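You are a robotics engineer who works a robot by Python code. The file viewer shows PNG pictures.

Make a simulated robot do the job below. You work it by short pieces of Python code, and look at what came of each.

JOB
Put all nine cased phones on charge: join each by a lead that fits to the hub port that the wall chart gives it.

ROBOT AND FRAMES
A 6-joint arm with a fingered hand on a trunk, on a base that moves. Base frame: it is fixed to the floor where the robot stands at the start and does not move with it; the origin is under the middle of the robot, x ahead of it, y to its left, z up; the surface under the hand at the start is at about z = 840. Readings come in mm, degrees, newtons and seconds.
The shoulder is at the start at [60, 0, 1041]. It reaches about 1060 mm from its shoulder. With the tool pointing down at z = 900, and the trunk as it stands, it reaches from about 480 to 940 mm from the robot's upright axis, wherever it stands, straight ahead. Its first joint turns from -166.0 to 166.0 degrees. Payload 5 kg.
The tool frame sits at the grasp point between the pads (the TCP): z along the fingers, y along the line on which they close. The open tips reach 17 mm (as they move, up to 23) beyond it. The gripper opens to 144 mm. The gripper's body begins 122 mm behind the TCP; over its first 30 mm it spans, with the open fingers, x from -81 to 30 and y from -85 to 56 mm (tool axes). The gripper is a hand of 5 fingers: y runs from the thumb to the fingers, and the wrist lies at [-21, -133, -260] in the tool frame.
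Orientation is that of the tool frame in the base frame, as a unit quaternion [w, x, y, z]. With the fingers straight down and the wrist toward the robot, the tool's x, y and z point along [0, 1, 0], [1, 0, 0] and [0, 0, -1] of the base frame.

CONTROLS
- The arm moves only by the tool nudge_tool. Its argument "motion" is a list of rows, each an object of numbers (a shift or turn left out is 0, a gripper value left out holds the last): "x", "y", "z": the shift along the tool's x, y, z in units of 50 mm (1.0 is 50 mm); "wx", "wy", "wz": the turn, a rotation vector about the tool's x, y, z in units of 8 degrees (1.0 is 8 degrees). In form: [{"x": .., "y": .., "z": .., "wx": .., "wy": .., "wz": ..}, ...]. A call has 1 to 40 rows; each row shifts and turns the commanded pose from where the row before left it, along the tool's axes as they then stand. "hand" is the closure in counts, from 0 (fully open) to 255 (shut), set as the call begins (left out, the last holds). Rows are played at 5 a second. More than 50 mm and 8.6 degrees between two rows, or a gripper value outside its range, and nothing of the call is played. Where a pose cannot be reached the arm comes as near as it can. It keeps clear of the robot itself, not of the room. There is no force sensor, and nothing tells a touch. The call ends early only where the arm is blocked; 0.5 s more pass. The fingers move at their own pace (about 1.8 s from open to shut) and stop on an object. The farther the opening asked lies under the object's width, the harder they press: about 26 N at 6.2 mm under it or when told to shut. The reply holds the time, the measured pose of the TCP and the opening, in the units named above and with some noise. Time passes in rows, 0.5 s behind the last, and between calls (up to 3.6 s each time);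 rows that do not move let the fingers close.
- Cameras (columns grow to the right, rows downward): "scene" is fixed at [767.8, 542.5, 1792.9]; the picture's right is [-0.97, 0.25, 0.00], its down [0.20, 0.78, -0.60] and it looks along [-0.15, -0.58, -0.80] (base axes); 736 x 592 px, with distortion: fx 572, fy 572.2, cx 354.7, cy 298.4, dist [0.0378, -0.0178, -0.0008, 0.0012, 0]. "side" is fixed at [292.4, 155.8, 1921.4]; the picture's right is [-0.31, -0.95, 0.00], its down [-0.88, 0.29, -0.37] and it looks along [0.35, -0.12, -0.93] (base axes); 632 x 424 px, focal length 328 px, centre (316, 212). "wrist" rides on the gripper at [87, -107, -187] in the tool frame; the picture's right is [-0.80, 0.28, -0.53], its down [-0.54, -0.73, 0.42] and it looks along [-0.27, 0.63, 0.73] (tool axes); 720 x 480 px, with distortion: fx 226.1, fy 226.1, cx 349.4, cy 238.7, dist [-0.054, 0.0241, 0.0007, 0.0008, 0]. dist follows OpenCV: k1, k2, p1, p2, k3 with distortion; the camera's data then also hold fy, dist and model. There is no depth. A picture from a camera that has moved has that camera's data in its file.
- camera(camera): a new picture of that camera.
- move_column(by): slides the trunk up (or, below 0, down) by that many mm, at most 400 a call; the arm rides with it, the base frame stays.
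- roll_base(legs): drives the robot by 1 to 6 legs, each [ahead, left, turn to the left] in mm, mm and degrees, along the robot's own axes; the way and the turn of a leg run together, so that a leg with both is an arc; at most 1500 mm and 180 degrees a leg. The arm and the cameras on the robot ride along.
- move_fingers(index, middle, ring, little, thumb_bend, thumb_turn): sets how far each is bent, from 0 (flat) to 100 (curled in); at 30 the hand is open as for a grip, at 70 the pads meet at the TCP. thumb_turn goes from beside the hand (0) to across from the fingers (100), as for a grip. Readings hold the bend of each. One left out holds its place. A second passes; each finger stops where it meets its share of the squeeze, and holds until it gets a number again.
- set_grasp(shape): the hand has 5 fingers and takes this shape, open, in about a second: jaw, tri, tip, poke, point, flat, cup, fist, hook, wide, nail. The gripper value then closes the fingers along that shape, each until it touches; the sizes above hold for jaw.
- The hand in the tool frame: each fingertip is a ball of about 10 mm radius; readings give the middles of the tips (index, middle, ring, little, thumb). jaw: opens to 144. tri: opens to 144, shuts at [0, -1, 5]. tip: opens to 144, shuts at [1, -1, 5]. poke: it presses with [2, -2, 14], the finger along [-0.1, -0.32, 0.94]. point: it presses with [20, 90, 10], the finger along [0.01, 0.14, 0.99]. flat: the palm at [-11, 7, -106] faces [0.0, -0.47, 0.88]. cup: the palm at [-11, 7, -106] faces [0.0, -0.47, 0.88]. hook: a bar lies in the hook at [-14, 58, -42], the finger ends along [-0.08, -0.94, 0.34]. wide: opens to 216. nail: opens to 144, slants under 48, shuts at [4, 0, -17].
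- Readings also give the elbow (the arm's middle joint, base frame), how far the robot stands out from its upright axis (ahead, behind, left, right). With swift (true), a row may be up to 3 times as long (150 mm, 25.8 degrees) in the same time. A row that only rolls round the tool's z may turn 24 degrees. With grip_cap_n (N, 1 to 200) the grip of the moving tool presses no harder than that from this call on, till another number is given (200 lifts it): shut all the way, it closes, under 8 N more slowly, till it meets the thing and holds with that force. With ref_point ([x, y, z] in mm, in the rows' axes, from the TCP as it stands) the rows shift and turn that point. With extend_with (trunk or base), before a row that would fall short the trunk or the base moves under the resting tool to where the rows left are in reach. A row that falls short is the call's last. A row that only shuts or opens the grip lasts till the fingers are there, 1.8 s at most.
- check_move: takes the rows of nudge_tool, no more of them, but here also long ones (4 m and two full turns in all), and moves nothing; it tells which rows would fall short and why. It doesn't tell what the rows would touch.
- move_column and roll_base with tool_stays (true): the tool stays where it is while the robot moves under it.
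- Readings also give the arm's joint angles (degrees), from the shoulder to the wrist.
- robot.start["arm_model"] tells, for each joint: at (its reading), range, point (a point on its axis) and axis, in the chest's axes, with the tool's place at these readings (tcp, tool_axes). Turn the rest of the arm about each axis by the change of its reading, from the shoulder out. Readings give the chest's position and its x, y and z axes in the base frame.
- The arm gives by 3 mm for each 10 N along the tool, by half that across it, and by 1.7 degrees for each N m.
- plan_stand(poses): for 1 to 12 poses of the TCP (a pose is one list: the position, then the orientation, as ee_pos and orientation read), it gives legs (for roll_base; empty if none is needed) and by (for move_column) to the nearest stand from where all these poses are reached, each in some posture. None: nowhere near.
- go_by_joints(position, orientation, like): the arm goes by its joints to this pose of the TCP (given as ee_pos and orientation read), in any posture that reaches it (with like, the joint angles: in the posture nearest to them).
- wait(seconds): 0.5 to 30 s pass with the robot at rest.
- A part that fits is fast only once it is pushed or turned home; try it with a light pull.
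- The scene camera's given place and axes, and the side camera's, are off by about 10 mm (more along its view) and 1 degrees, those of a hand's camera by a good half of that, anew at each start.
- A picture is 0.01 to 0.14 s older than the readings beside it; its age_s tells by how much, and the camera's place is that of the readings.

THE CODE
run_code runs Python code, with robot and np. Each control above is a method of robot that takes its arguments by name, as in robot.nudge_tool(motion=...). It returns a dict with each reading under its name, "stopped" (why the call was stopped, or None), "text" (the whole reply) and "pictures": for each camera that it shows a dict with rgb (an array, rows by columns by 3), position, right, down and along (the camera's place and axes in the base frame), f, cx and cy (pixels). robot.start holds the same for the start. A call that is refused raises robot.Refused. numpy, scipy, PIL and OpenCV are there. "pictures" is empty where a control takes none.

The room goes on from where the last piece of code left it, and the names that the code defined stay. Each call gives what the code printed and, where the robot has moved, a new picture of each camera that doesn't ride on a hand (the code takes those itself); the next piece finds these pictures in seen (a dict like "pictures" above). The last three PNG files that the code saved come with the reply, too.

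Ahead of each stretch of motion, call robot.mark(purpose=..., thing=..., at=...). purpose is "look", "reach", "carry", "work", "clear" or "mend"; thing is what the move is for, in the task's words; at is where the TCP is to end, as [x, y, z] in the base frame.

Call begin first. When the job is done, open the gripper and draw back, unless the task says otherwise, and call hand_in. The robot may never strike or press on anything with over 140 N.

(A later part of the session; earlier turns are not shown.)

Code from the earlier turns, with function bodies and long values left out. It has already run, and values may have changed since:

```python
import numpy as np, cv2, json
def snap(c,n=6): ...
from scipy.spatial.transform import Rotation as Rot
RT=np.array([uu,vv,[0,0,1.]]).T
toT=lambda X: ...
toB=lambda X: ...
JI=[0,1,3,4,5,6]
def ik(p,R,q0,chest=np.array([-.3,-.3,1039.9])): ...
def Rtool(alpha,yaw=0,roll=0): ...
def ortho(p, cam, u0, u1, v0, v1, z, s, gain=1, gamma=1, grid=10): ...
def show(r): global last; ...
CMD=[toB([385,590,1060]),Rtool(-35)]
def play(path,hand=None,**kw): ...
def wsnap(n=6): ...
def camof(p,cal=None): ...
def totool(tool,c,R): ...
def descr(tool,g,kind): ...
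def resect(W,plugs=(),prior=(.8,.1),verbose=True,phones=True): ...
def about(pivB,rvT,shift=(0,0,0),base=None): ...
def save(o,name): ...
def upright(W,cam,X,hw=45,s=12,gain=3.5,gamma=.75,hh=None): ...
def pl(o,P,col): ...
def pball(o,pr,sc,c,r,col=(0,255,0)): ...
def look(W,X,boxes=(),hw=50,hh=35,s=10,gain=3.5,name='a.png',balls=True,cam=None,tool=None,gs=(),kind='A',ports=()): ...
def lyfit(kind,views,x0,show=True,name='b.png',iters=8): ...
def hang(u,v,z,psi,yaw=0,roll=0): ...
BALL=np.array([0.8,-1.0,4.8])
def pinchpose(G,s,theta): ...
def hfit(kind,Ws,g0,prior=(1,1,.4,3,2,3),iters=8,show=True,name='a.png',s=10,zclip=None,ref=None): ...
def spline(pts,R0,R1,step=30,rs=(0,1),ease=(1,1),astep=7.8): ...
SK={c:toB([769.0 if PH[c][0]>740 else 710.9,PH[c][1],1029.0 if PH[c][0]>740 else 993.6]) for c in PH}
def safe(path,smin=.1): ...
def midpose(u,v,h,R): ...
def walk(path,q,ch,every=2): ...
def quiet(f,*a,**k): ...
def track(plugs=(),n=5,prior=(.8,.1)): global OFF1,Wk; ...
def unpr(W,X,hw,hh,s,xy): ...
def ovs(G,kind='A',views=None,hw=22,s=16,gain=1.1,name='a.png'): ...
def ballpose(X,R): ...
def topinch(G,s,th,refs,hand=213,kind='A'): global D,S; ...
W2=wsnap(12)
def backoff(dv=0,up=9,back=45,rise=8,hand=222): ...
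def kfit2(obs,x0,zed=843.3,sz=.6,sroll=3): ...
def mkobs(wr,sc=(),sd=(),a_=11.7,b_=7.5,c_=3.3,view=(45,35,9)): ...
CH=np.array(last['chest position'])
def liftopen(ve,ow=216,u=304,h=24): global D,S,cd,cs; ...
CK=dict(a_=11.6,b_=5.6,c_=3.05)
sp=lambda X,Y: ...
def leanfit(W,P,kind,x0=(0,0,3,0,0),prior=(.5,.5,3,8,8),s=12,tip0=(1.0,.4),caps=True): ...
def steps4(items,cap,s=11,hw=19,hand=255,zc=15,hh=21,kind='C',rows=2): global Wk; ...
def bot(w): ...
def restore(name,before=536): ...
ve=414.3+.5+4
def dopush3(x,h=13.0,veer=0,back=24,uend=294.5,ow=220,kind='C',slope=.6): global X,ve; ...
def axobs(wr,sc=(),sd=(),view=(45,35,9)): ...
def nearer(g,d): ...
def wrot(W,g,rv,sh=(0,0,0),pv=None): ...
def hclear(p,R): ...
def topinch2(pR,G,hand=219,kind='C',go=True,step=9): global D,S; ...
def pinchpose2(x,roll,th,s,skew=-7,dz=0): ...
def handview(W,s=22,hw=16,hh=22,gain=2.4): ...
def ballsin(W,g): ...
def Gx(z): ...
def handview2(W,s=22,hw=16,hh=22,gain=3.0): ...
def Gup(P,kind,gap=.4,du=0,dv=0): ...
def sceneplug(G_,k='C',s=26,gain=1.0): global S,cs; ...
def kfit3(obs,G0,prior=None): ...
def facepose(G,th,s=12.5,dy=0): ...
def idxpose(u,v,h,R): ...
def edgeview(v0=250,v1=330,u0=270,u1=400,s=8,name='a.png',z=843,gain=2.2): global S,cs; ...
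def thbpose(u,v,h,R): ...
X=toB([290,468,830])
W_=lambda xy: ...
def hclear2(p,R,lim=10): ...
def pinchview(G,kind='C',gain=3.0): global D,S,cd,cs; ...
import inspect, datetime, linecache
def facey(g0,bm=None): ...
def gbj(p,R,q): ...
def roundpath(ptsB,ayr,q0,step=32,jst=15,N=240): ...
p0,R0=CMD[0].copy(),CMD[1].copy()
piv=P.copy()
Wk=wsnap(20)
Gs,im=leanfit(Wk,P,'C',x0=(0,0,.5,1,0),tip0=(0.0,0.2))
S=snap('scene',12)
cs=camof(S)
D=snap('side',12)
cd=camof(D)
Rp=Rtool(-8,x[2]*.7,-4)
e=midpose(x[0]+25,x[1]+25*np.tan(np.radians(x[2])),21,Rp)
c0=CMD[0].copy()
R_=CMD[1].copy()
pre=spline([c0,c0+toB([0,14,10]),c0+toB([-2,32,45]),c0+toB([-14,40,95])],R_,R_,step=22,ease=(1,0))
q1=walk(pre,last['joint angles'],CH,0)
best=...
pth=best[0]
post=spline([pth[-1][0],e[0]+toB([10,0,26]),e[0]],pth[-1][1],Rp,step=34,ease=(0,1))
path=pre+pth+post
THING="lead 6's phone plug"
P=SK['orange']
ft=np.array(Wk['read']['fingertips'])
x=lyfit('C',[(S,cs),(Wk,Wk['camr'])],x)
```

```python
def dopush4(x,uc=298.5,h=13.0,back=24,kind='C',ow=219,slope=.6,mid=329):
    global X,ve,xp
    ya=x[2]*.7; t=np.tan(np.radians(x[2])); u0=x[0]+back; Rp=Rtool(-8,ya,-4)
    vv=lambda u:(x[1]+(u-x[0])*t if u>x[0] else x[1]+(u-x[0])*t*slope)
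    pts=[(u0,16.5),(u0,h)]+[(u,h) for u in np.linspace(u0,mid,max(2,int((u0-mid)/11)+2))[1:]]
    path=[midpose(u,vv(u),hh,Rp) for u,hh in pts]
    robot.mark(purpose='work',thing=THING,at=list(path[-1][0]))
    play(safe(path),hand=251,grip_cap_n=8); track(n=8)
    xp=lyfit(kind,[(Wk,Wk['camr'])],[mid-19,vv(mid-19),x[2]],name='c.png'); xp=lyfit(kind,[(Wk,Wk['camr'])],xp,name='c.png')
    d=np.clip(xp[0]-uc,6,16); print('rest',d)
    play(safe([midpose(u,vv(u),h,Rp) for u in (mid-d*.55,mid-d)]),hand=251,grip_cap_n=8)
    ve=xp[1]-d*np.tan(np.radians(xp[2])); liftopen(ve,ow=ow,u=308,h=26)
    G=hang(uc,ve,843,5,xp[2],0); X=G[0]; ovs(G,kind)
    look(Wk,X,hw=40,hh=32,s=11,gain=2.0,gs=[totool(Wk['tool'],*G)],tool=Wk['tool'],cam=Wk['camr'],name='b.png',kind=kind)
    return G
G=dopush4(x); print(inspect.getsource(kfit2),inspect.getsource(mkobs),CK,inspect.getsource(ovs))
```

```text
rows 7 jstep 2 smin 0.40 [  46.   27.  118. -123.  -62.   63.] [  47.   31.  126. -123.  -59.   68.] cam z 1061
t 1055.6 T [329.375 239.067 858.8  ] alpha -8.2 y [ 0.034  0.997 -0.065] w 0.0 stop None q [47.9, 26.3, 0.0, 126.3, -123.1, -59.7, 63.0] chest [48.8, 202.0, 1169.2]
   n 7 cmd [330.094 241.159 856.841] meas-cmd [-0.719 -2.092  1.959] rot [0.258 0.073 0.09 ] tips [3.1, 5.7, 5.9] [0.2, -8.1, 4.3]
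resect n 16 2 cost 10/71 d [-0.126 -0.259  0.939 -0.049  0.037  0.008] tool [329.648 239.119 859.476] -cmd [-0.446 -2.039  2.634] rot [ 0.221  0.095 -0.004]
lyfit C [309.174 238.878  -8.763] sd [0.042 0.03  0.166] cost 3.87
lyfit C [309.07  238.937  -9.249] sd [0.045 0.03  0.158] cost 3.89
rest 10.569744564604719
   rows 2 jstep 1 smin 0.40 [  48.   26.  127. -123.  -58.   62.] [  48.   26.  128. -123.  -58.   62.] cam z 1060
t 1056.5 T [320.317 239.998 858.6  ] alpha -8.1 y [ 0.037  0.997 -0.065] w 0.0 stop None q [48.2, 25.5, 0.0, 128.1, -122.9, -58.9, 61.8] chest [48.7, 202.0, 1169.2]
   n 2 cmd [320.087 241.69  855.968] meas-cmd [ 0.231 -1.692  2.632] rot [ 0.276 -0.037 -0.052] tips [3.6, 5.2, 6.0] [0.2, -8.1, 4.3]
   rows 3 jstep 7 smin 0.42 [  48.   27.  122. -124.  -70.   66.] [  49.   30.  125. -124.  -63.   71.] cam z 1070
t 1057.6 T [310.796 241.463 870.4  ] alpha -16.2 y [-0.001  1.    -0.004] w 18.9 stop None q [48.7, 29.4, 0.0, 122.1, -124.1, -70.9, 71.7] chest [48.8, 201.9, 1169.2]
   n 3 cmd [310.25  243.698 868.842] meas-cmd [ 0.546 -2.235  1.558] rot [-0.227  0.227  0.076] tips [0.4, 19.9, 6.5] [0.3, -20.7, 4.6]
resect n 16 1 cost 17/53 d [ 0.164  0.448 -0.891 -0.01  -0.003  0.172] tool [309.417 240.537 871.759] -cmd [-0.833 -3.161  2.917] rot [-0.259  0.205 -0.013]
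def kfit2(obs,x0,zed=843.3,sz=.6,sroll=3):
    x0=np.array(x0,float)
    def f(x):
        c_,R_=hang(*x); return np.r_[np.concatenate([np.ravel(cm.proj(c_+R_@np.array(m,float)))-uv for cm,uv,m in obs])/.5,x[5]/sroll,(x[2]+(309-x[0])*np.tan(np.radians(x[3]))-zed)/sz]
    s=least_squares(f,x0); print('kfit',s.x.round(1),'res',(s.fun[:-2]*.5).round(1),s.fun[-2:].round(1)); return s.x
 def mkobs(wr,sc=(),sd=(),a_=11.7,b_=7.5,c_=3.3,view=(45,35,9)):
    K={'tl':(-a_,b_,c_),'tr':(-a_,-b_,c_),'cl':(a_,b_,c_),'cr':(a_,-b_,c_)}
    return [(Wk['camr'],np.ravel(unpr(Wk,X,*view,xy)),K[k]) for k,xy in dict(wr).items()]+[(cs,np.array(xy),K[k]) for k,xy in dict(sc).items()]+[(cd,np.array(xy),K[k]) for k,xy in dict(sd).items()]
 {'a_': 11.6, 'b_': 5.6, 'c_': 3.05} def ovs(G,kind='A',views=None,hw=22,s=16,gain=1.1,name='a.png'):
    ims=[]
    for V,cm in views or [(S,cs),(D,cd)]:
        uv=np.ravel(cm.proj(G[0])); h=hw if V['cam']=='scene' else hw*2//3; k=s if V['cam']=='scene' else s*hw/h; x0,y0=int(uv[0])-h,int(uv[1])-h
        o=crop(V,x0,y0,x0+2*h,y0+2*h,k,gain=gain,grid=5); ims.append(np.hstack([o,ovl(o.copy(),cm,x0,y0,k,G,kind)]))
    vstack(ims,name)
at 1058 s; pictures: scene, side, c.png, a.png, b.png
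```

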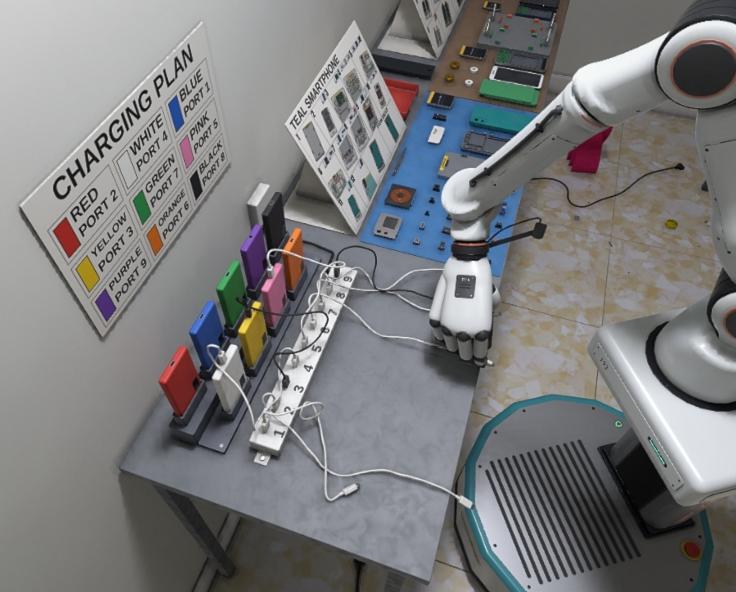

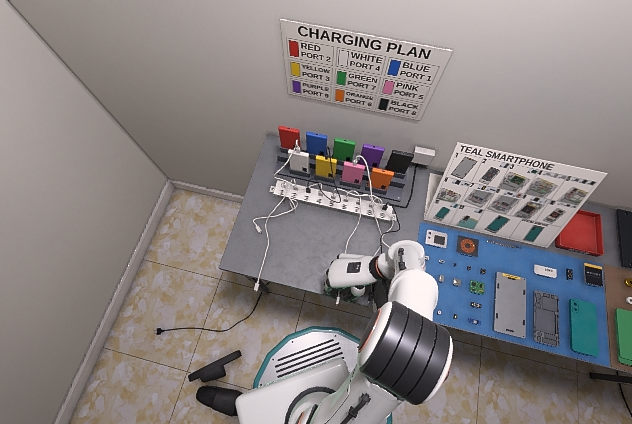

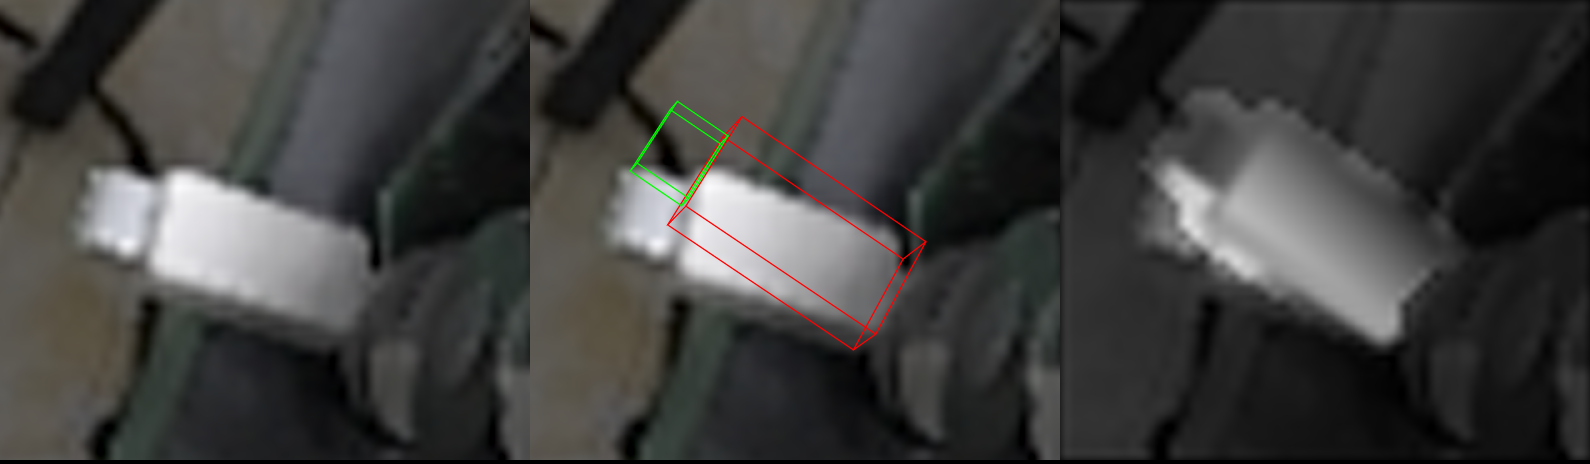

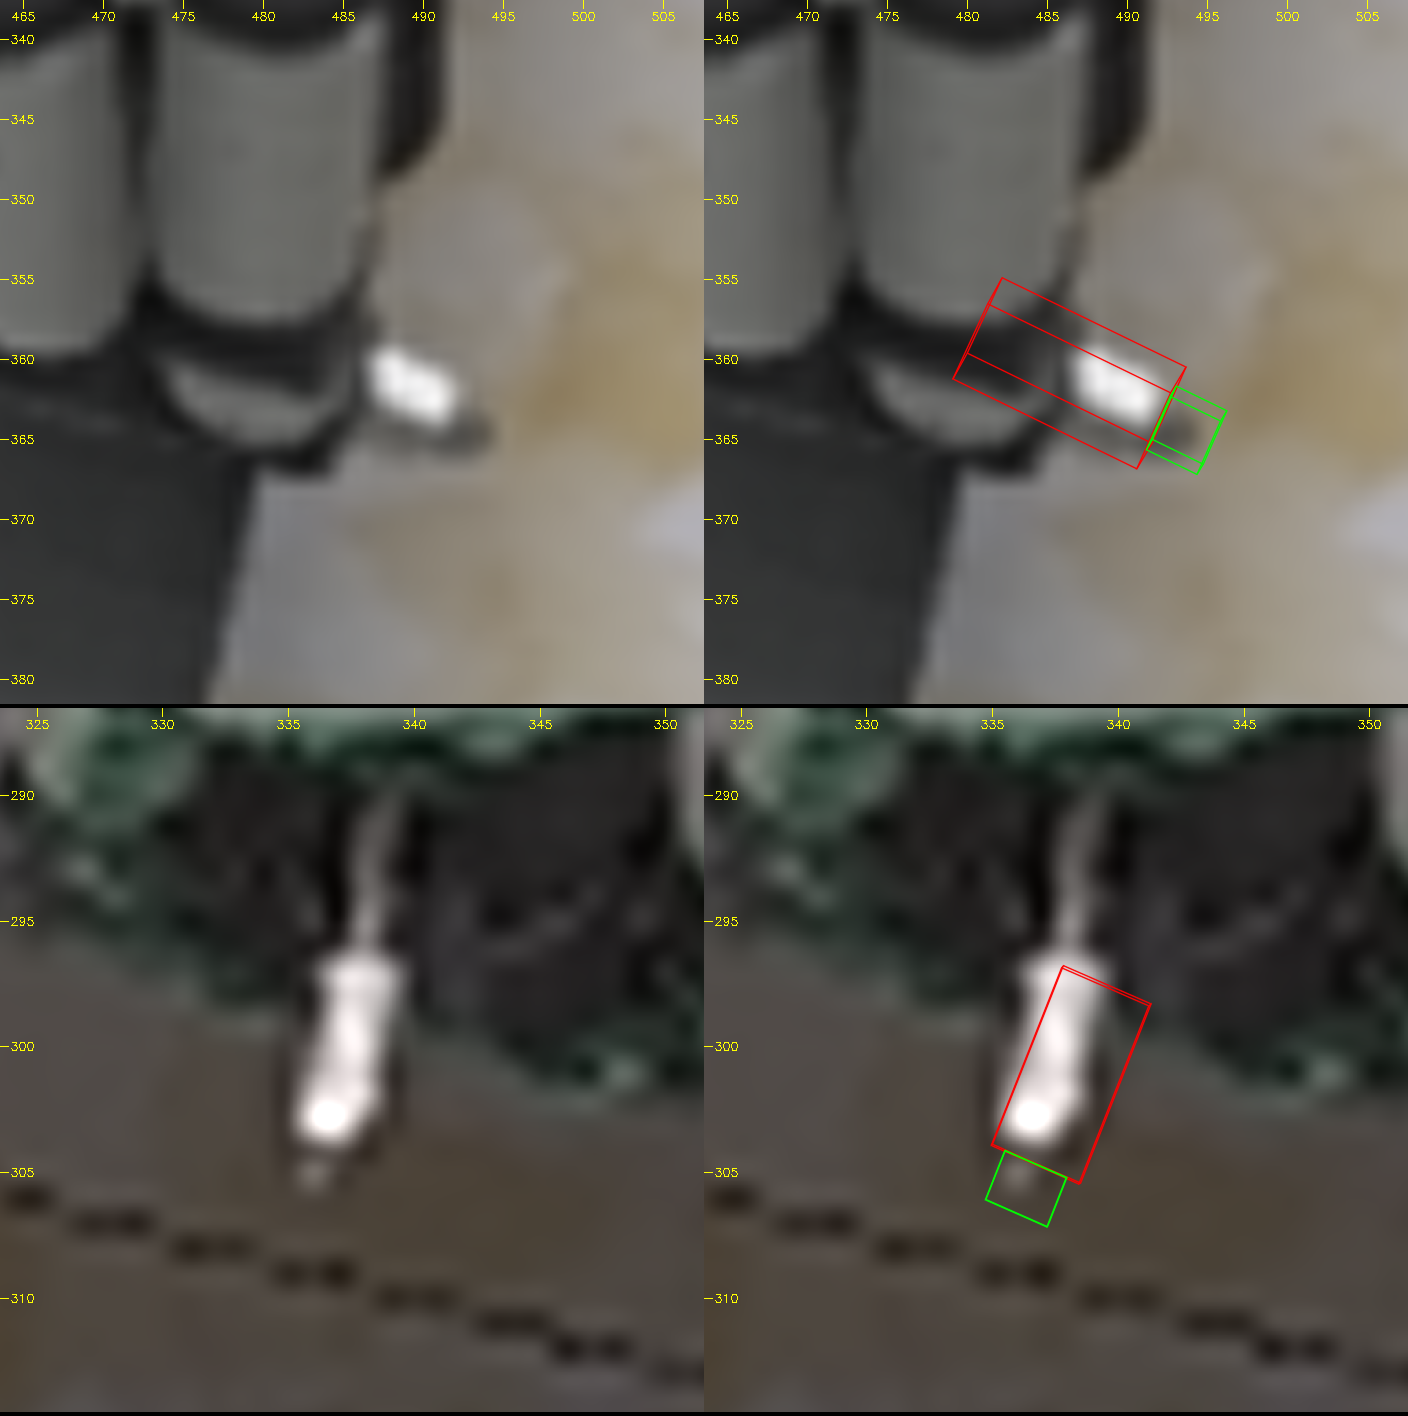

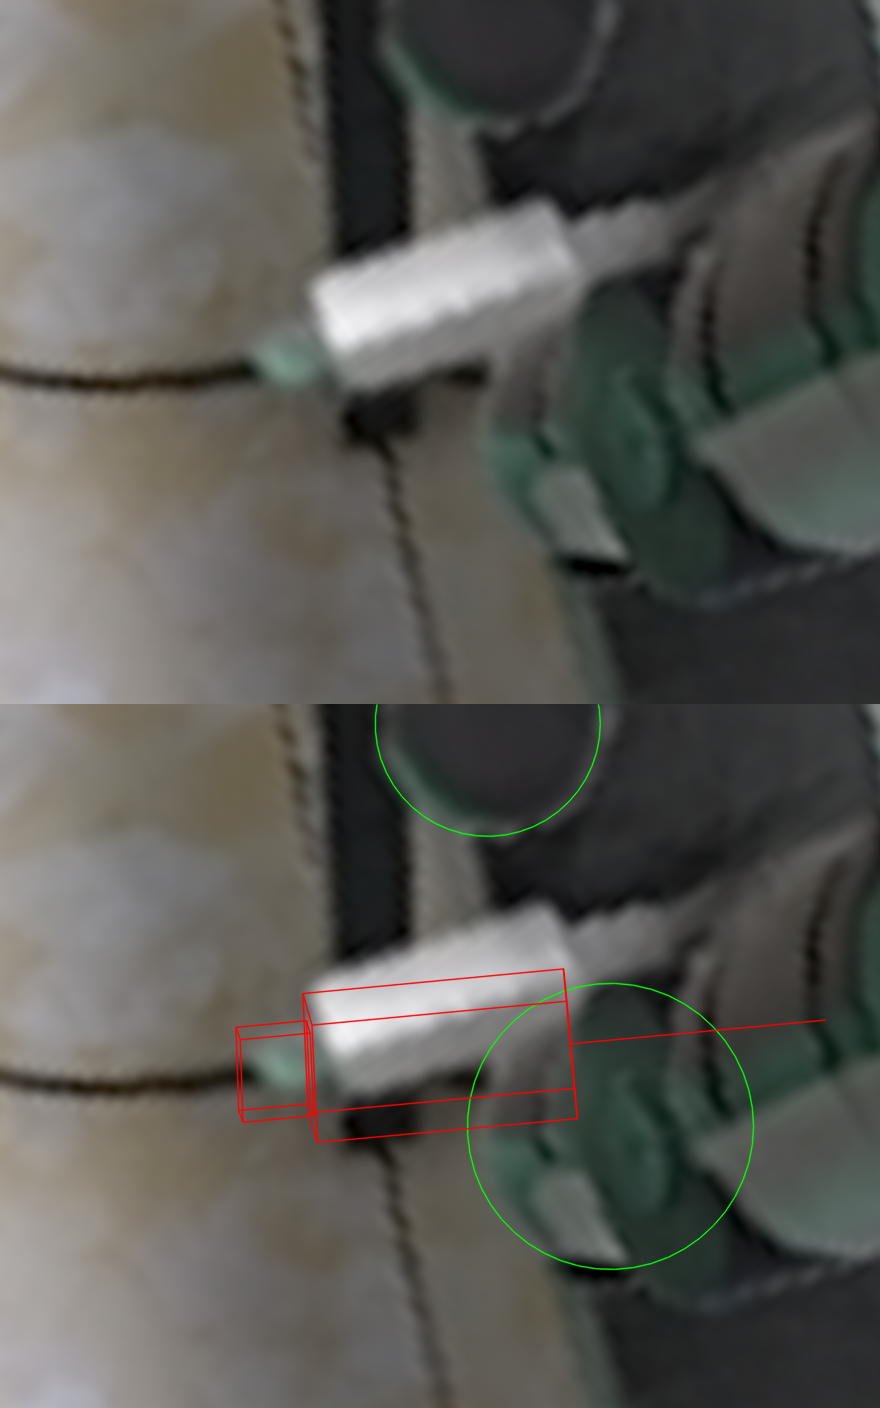

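```python
a_,b_,c_=11.6,5.6,3.05
vw=(40,32,11)
obs=[(Wk['camr'],np.ravel(unpr(Wk,X,*vw,xy)),m) for xy,m in [((310,282),(-a_,b_,-c_)),((338,345),(-a_,b_,c_)),((548,200),(a_,b_,-c_)),((578,268),(a_,b_,c_)),((358,392),(-a_,-b_,c_))]]
obs+=[(cs,np.array([492.4,360.9]),(-a_,b_,c_)),(cs,np.array([491.0,364.1]),(-a_,b_,-c_)),(cd,np.array([336.6,303.8]),(-a_,b_,0)),(cd,np.array([337.9,296.4]),(a_,b_,0))]
x=kfit2(obs,[299,242,845,8,-15,88],zed=846.5,sz=2,sroll=1e3)
G=hang(*x); ovs(G,'C',hw=14,s=16)
look(Wk,X,hw=40,hh=32,s=11,gain=2.0,gs=[totool(Wk['tool'],*G)],tool=Wk['tool'],cam=Wk['camr'],name='b.png',kind='C')
print((RT.T@G[1]).round(2))
for al in (-25,-30,-35,-40):
    for ro in (0,6):
        R=Rtool(al,x[4],ro); b=G[0]+G[1]@[-.5,1.0,0]; p,_=ballpose(b,R); ex=R.T@G[1][:,0]
        q,e_,s_=ik(p,R,last['joint angles'],CH); print(al,ro,'theta %.0f'%np.degrees(np.arctan2(-ex[0],-ex[2])),hclear2(p,R,6),q[JI].round())
```

```text
kfit [300.9 244.8 844.7  11.7   2.6  90.9] res [-0.   0.5 -0.6 -0.3  0.5  0.6  0.2 -0.5  0.  -0.1 -0.5  0.3  0.5 -0.3 -0.2  0.  -0.1  0. ] [ 0.1 -0. ]
[[ 0.98 -0.2   0.05]
 [ 0.04 -0.03 -1.  ]
 [ 0.2   0.98 -0.02]]
-25 0 theta 53 {16: -2.7, 17: 1.5, 18: 2.9, 19: 5.0} [  46.   38.  115. -126.  -76.   80.]
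-25 6 theta 53 {16: -3.6, 17: 2.2, 18: -0.1} [  49.   41.  113. -122.  -82.   77.]
-30 0 theta 48 {16: -2.8, 17: 1.6, 18: 2.3, 19: 4.4} [  46.   42.  111. -126.  -81.   86.]
-30 6 theta 48 {16: -3.7, 17: 2.3, 18: -0.8} [  48.   44.  109. -122.  -87.   83.]
-35 0 theta 43 {16: -2.9, 17: 1.6, 18: 1.6, 19: 3.9} [  45.   45.  107. -126.  -86.   92.]
-35 6 theta 43 {16: -3.8, 17: 2.4, 18: -1.4} [  47.   48.  105. -122.  -92.   89.]
-40 0 theta 38 {4: 4.8, 5: 3.4, 16: -2.9, 17: 1.7, 18: 0.9, 19: 3.3} [  45.   49.  103. -125.  -92.   98.]
-40 6 theta 38 {16: -3.8, 17: 2.5, 18: -2.2} [  47.   51.  101. -121.  -97.   95.]
at 1058 s; pictures: a.png, b.png
```

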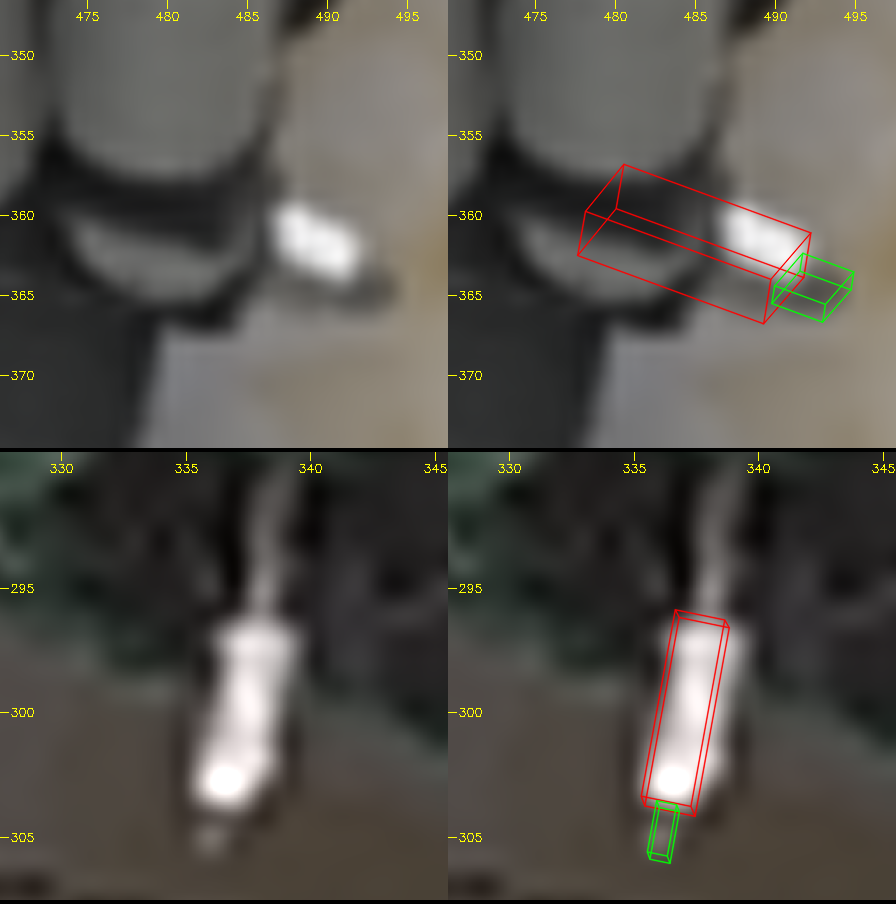

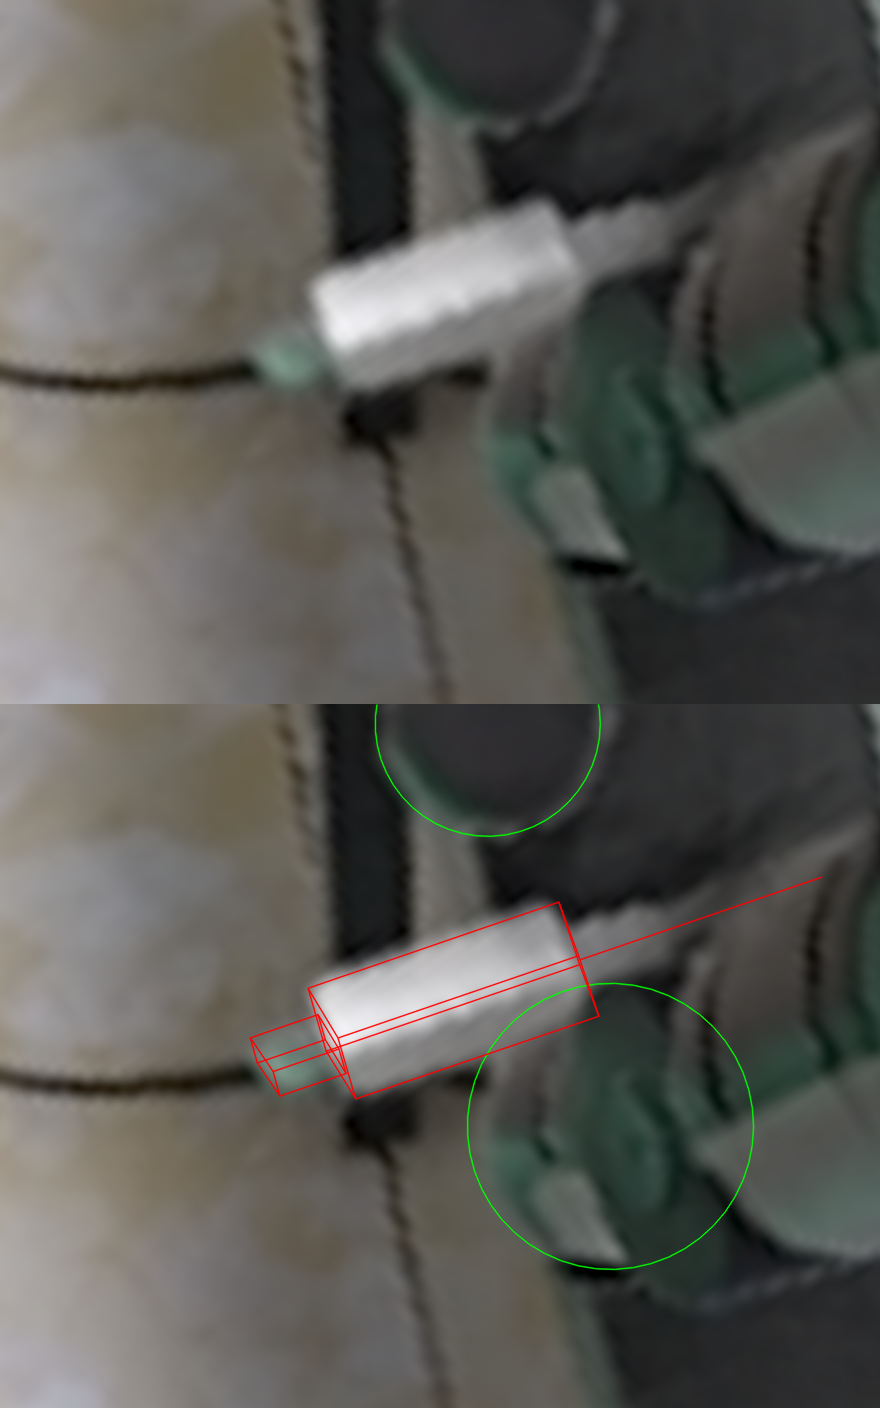

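```python
OFF1=np.array([-.8,-2.2,2.4])
R=Rtool(-41,-2,0); b=G[0]+G[1]@[-2.3,1.2,0]; e=ballpose(b,R); print(toT(b),hclear2(*e,6))
path=spline([CMD[0],e[0]+toB([2,0,11]),e[0]],CMD[1],R,step=8,rs=(0,.75))
print([min(hclear2(*q).values(),default=99) for q in path]); walk(path,last['joint angles'],CH,0); safe(path)
robot.mark(purpose='reach',thing=THING,at=list(e[0]))
play(path+[path[-1]],hand=225)
pinchview(G,gain=2.4)
# index outline from the earlier insertion picture
pt,Rt=W2['tool']; o,pr,sc=upright(W2,W2['camr'],pt+Rt@[4,35,-25],hw=55,hh=50,s=8,gain=3.5)
for c_,r_ in [((.9,9.7,5.6),9.8),((3,22,-4),10),((4,33,-15),10.5),((4.5,43,-34),11),((5,52,-55),12)]: pball(o,pr,sc,pt+Rt@np.array(c_),r_)
pl(o,pr(toB(np.array([[763,300,1029],[763,374,1029]]))),(255,0,0)); save(o,'c.png')
```

```text
[298.375 244.688 845.446] {4: 3.5, 5: 1.6, 16: -0.2, 17: 2.0, 18: 0.8, 19: 2.8}
[99, 99, 7.8, 5.0, 2.5, 0.6, -0.2]
  min {'slab': -6, 'leg': 298, 'slip': 837, 'hub': 133, 'ph': 154, 'wall': 307, 'ph2': 207, 'cords': 156, 'base': 534, 'floor': 840}
   rows 7 jstep 8 smin 0.40 [  46.   32.  103. -124.  -92.   74.] [  48.   49.  120. -123.  -72.  100.] cam z 1044
t 1059.9 T [301.834 245.194 846.8  ] alpha -41.1 y [0.031 1.    0.006] w 16.6 stop None q [46.6, 48.5, 0.0, 103.5, -123.1, -91.6, 99.2] chest [49.0, 201.8, 1169.2]
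   n 8 cmd [302.961 247.757 846.143] meas-cmd [-1.127 -2.563  0.657] rot [0.324 0.061 0.221] tips [0.8, 18.0, 6.4] [0.8, -19.6, 4.4]
resect n 12 0 cost 8/30 d [-0.258 -0.04   1.048 -0.091  0.091 -0.014] tool [302.118 244.92  848.445] -cmd [-0.842 -2.837  2.301] rot [0.243 0.07  0.228]
balls in plug [array([ -2.2,  -0.4, -18.4]), array([-3.5,  1.9, 19.2]), array([-2.4,  1.1,  0.6])]
at 1060 s; pictures: scene, side, b.png, a.png, c.png
```

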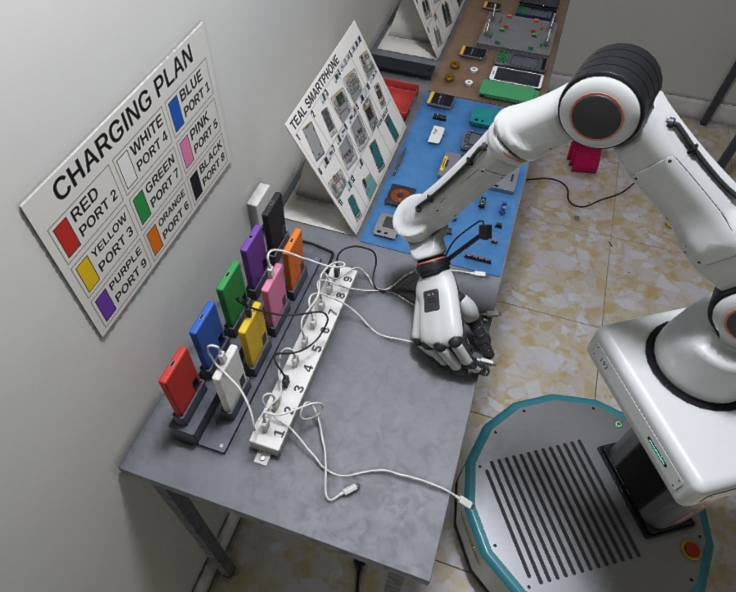

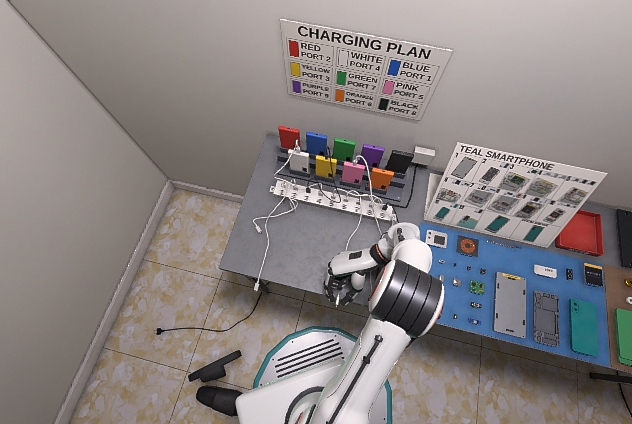

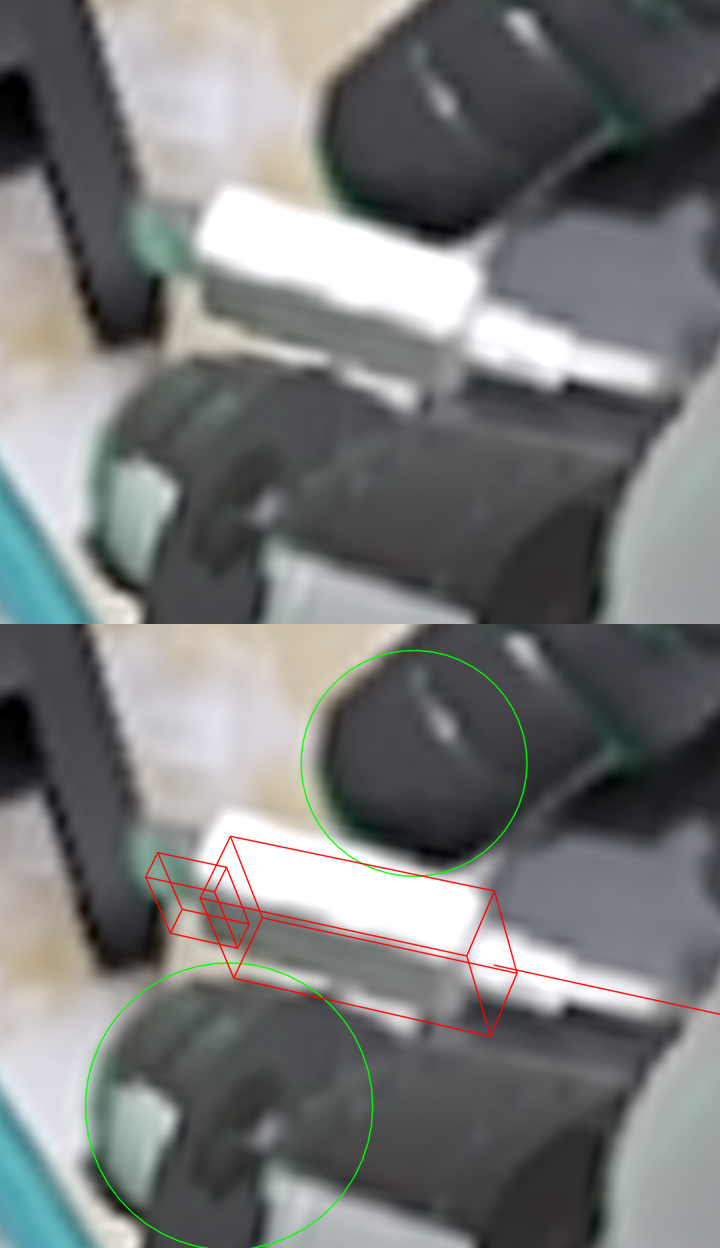

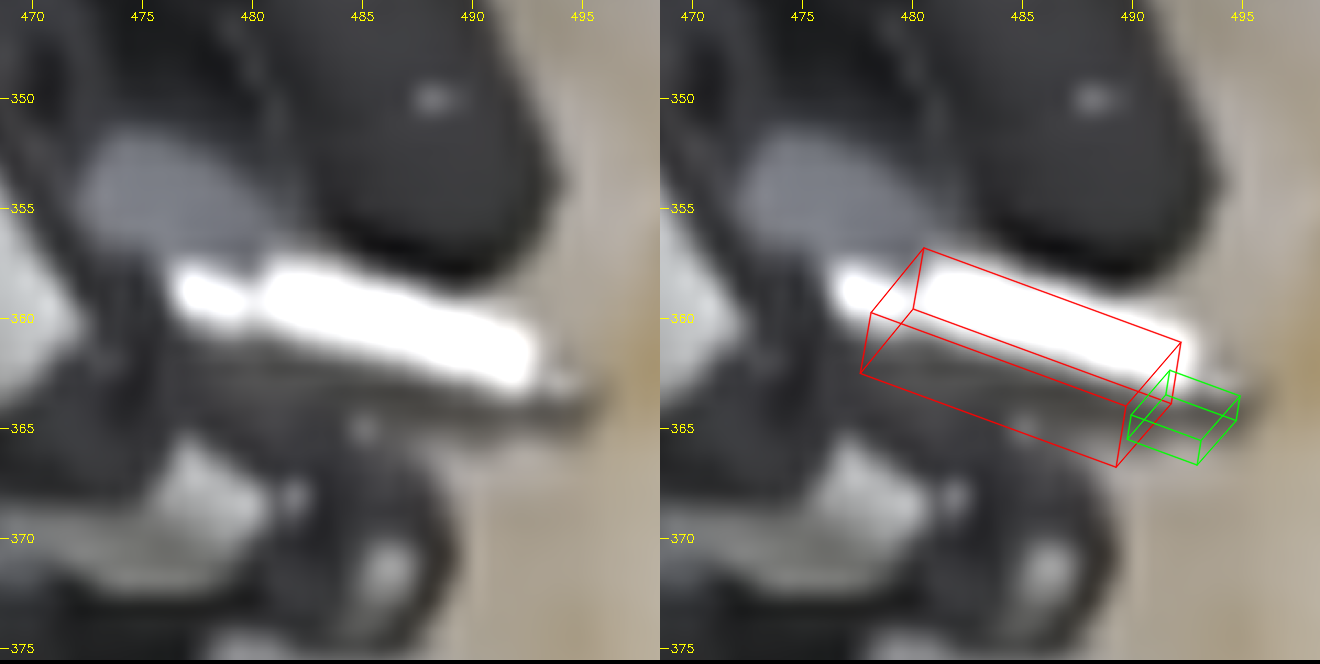

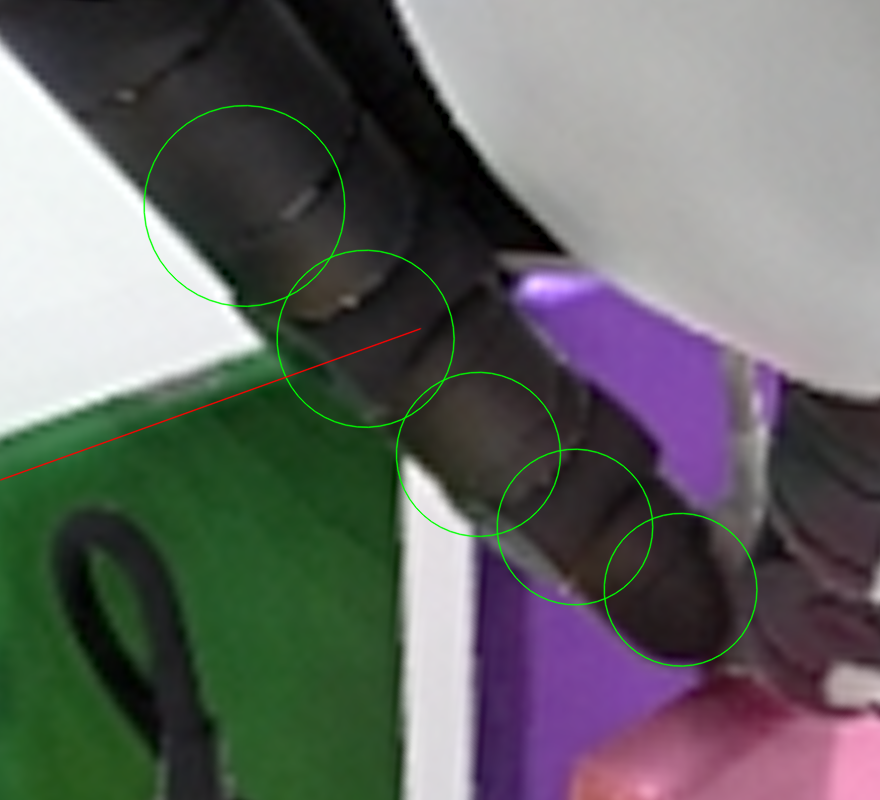

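```python
pv_=CMD[0]+CMD[1]@BALL; p,R=about(pv_,(0,0,0),(-.3,.9,.9))
robot.mark(purpose='reach',thing=THING,at=list(p))
play([(p,R)]*6,hand=255,grip_cap_n=8)
track(n=10)
G=hang(299.3,245.3,846.3,5,1,91); g0=facey(totool(Wk['tool'],*G))
g=hfit('C',[Wk],g0,prior=(1.2,1.2,.5,2,3,4),s=12,iters=10,show=False); descr(Wk['tool'],g,'C'); print('theta',np.degrees(np.arctan2(-g[1][0,0],-g[1][2,0])))
i1=look(Wk,G[0],hw=26,hh=22,s=14,gain=2.0,gs=[g],tool=Wk['tool'],cam=Wk['camr'],name=None,kind='C',balls=False)
pv_=CMD[0]+CMD[1]@BALL
robot.mark(purpose='work',thing=THING,at=list(pv_))
path=[about(pv_,(0,-4*k,0),(-1.3*k,0,-3.0*k)) for k in (.5,1,1)]; print(np.degrees(np.arcsin(toT(path[-1][1][:,2])[0])),hclear2(*path[-1],5))
play(path,hand=255,grip_cap_n=8); track(n=12)
Rr=Rot.from_euler('y',-9,degrees=True).as_matrix(); g0=(BALL+Rr@(g[0]-BALL),Rr@g[1])
g=hfit('C',[Wk],g0,prior=(1.2,1,.4,2,2,8),s=12,iters=10,show=False); descr(Wk['tool'],g,'C'); print('theta',np.degrees(np.arctan2(-g[1][0,0],-g[1][2,0])))
i2=look(Wk,G[0],hw=26,hh=22,s=14,gain=2.0,gs=[g],tool=Wk['tool'],cam=Wk['camr'],name=None,kind='C',balls=False); save(np.hstack([i1,i2]),'b.png')
S=snap('scene',12); cs=camof(S); ovs((Wk['tool'][0]+Wk['tool'][1]@g[0],Wk['tool'][1]@g[1]),'C',views=[(S,cs)],hw=15,s=22,gain=1.1)
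```

```text
t 1061.4 T [302.881 246.705 848.2  ] alpha -41.1 y [0.031 1.    0.006] w 0.0 stop None q [46.5, 48.2, 0.0, 103.7, -123.0, -91.4, 99.2] chest [49.0, 201.7, 1169.2]
   n 6 cmd [302.661 248.657 847.043] meas-cmd [ 0.22  -1.952  1.157] rot [0.324 0.061 0.221] tips [1.9, 10.8, 6.8] [1.6, -13.8, 5.4]
resect n 13 0 cost 9/32 d [-0.461 -0.63   0.5   -0.109  0.037 -0.079] tool [302.186 245.986 849.29 ] -cmd [-0.475 -2.67   2.247] rot [ 0.225 -0.081  0.22 ]
hfit d [-0.435  0.025  0.211 -0.231  4.074  1.011] cost 1.23 tip [13.061 -2.219 17.834] balls [ -1.8  -0.6 -11.9] [-2.4  0.1 12.8]
   centre [298.861 245.19  846.287] tip [280.577 244.457 844.363] axis [99.4  4.  10.5] wide [-10.5   0.3  99.4]
theta 43.07416253889144
-36.97140324788686 {16: 0.3, 17: 2.7, 18: -0.3, 19: 2.1}
t 1062.5 T [301.523 246.779 846.9  ] alpha -37.2 y [0.032 0.999 0.004] w 0.0 stop None q [46.8, 45.6, 0.0, 107.1, -123.9, -87.0, 94.4] chest [48.9, 201.8, 1169.2]
   n 3 cmd [301.135 248.657 844.3  ] meas-cmd [ 0.387 -1.877  2.6  ] rot [0.103 0.203 0.191] tips [2.3, 10.5, 6.9] [1.6, -13.8, 5.4]
resect n 15 0 cost 9/36 d [-0.549  0.043  1.476 -0.082  0.055  0.002] tool [299.615 245.757 847.813] -cmd [-1.521 -2.9    3.513] rot [-0.025  0.14   0.121]
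hfit d [-0.413 -0.172 -0.135  0.759  0.515 -2.237] cost 1.14 tip [11.545 -2.28  19.613] balls [ -1.7   0.  -11.5] [-2.   0.5 12.9]
   centre [296.127 245.071 844.369] tip [278.507 244.183 839.144] axis [95.8  4.8 28.4] wide [-28.4   0.1  95.9]
theta 36.31624395936736
at 1063 s; pictures: scene, side, b.png, a.png
```

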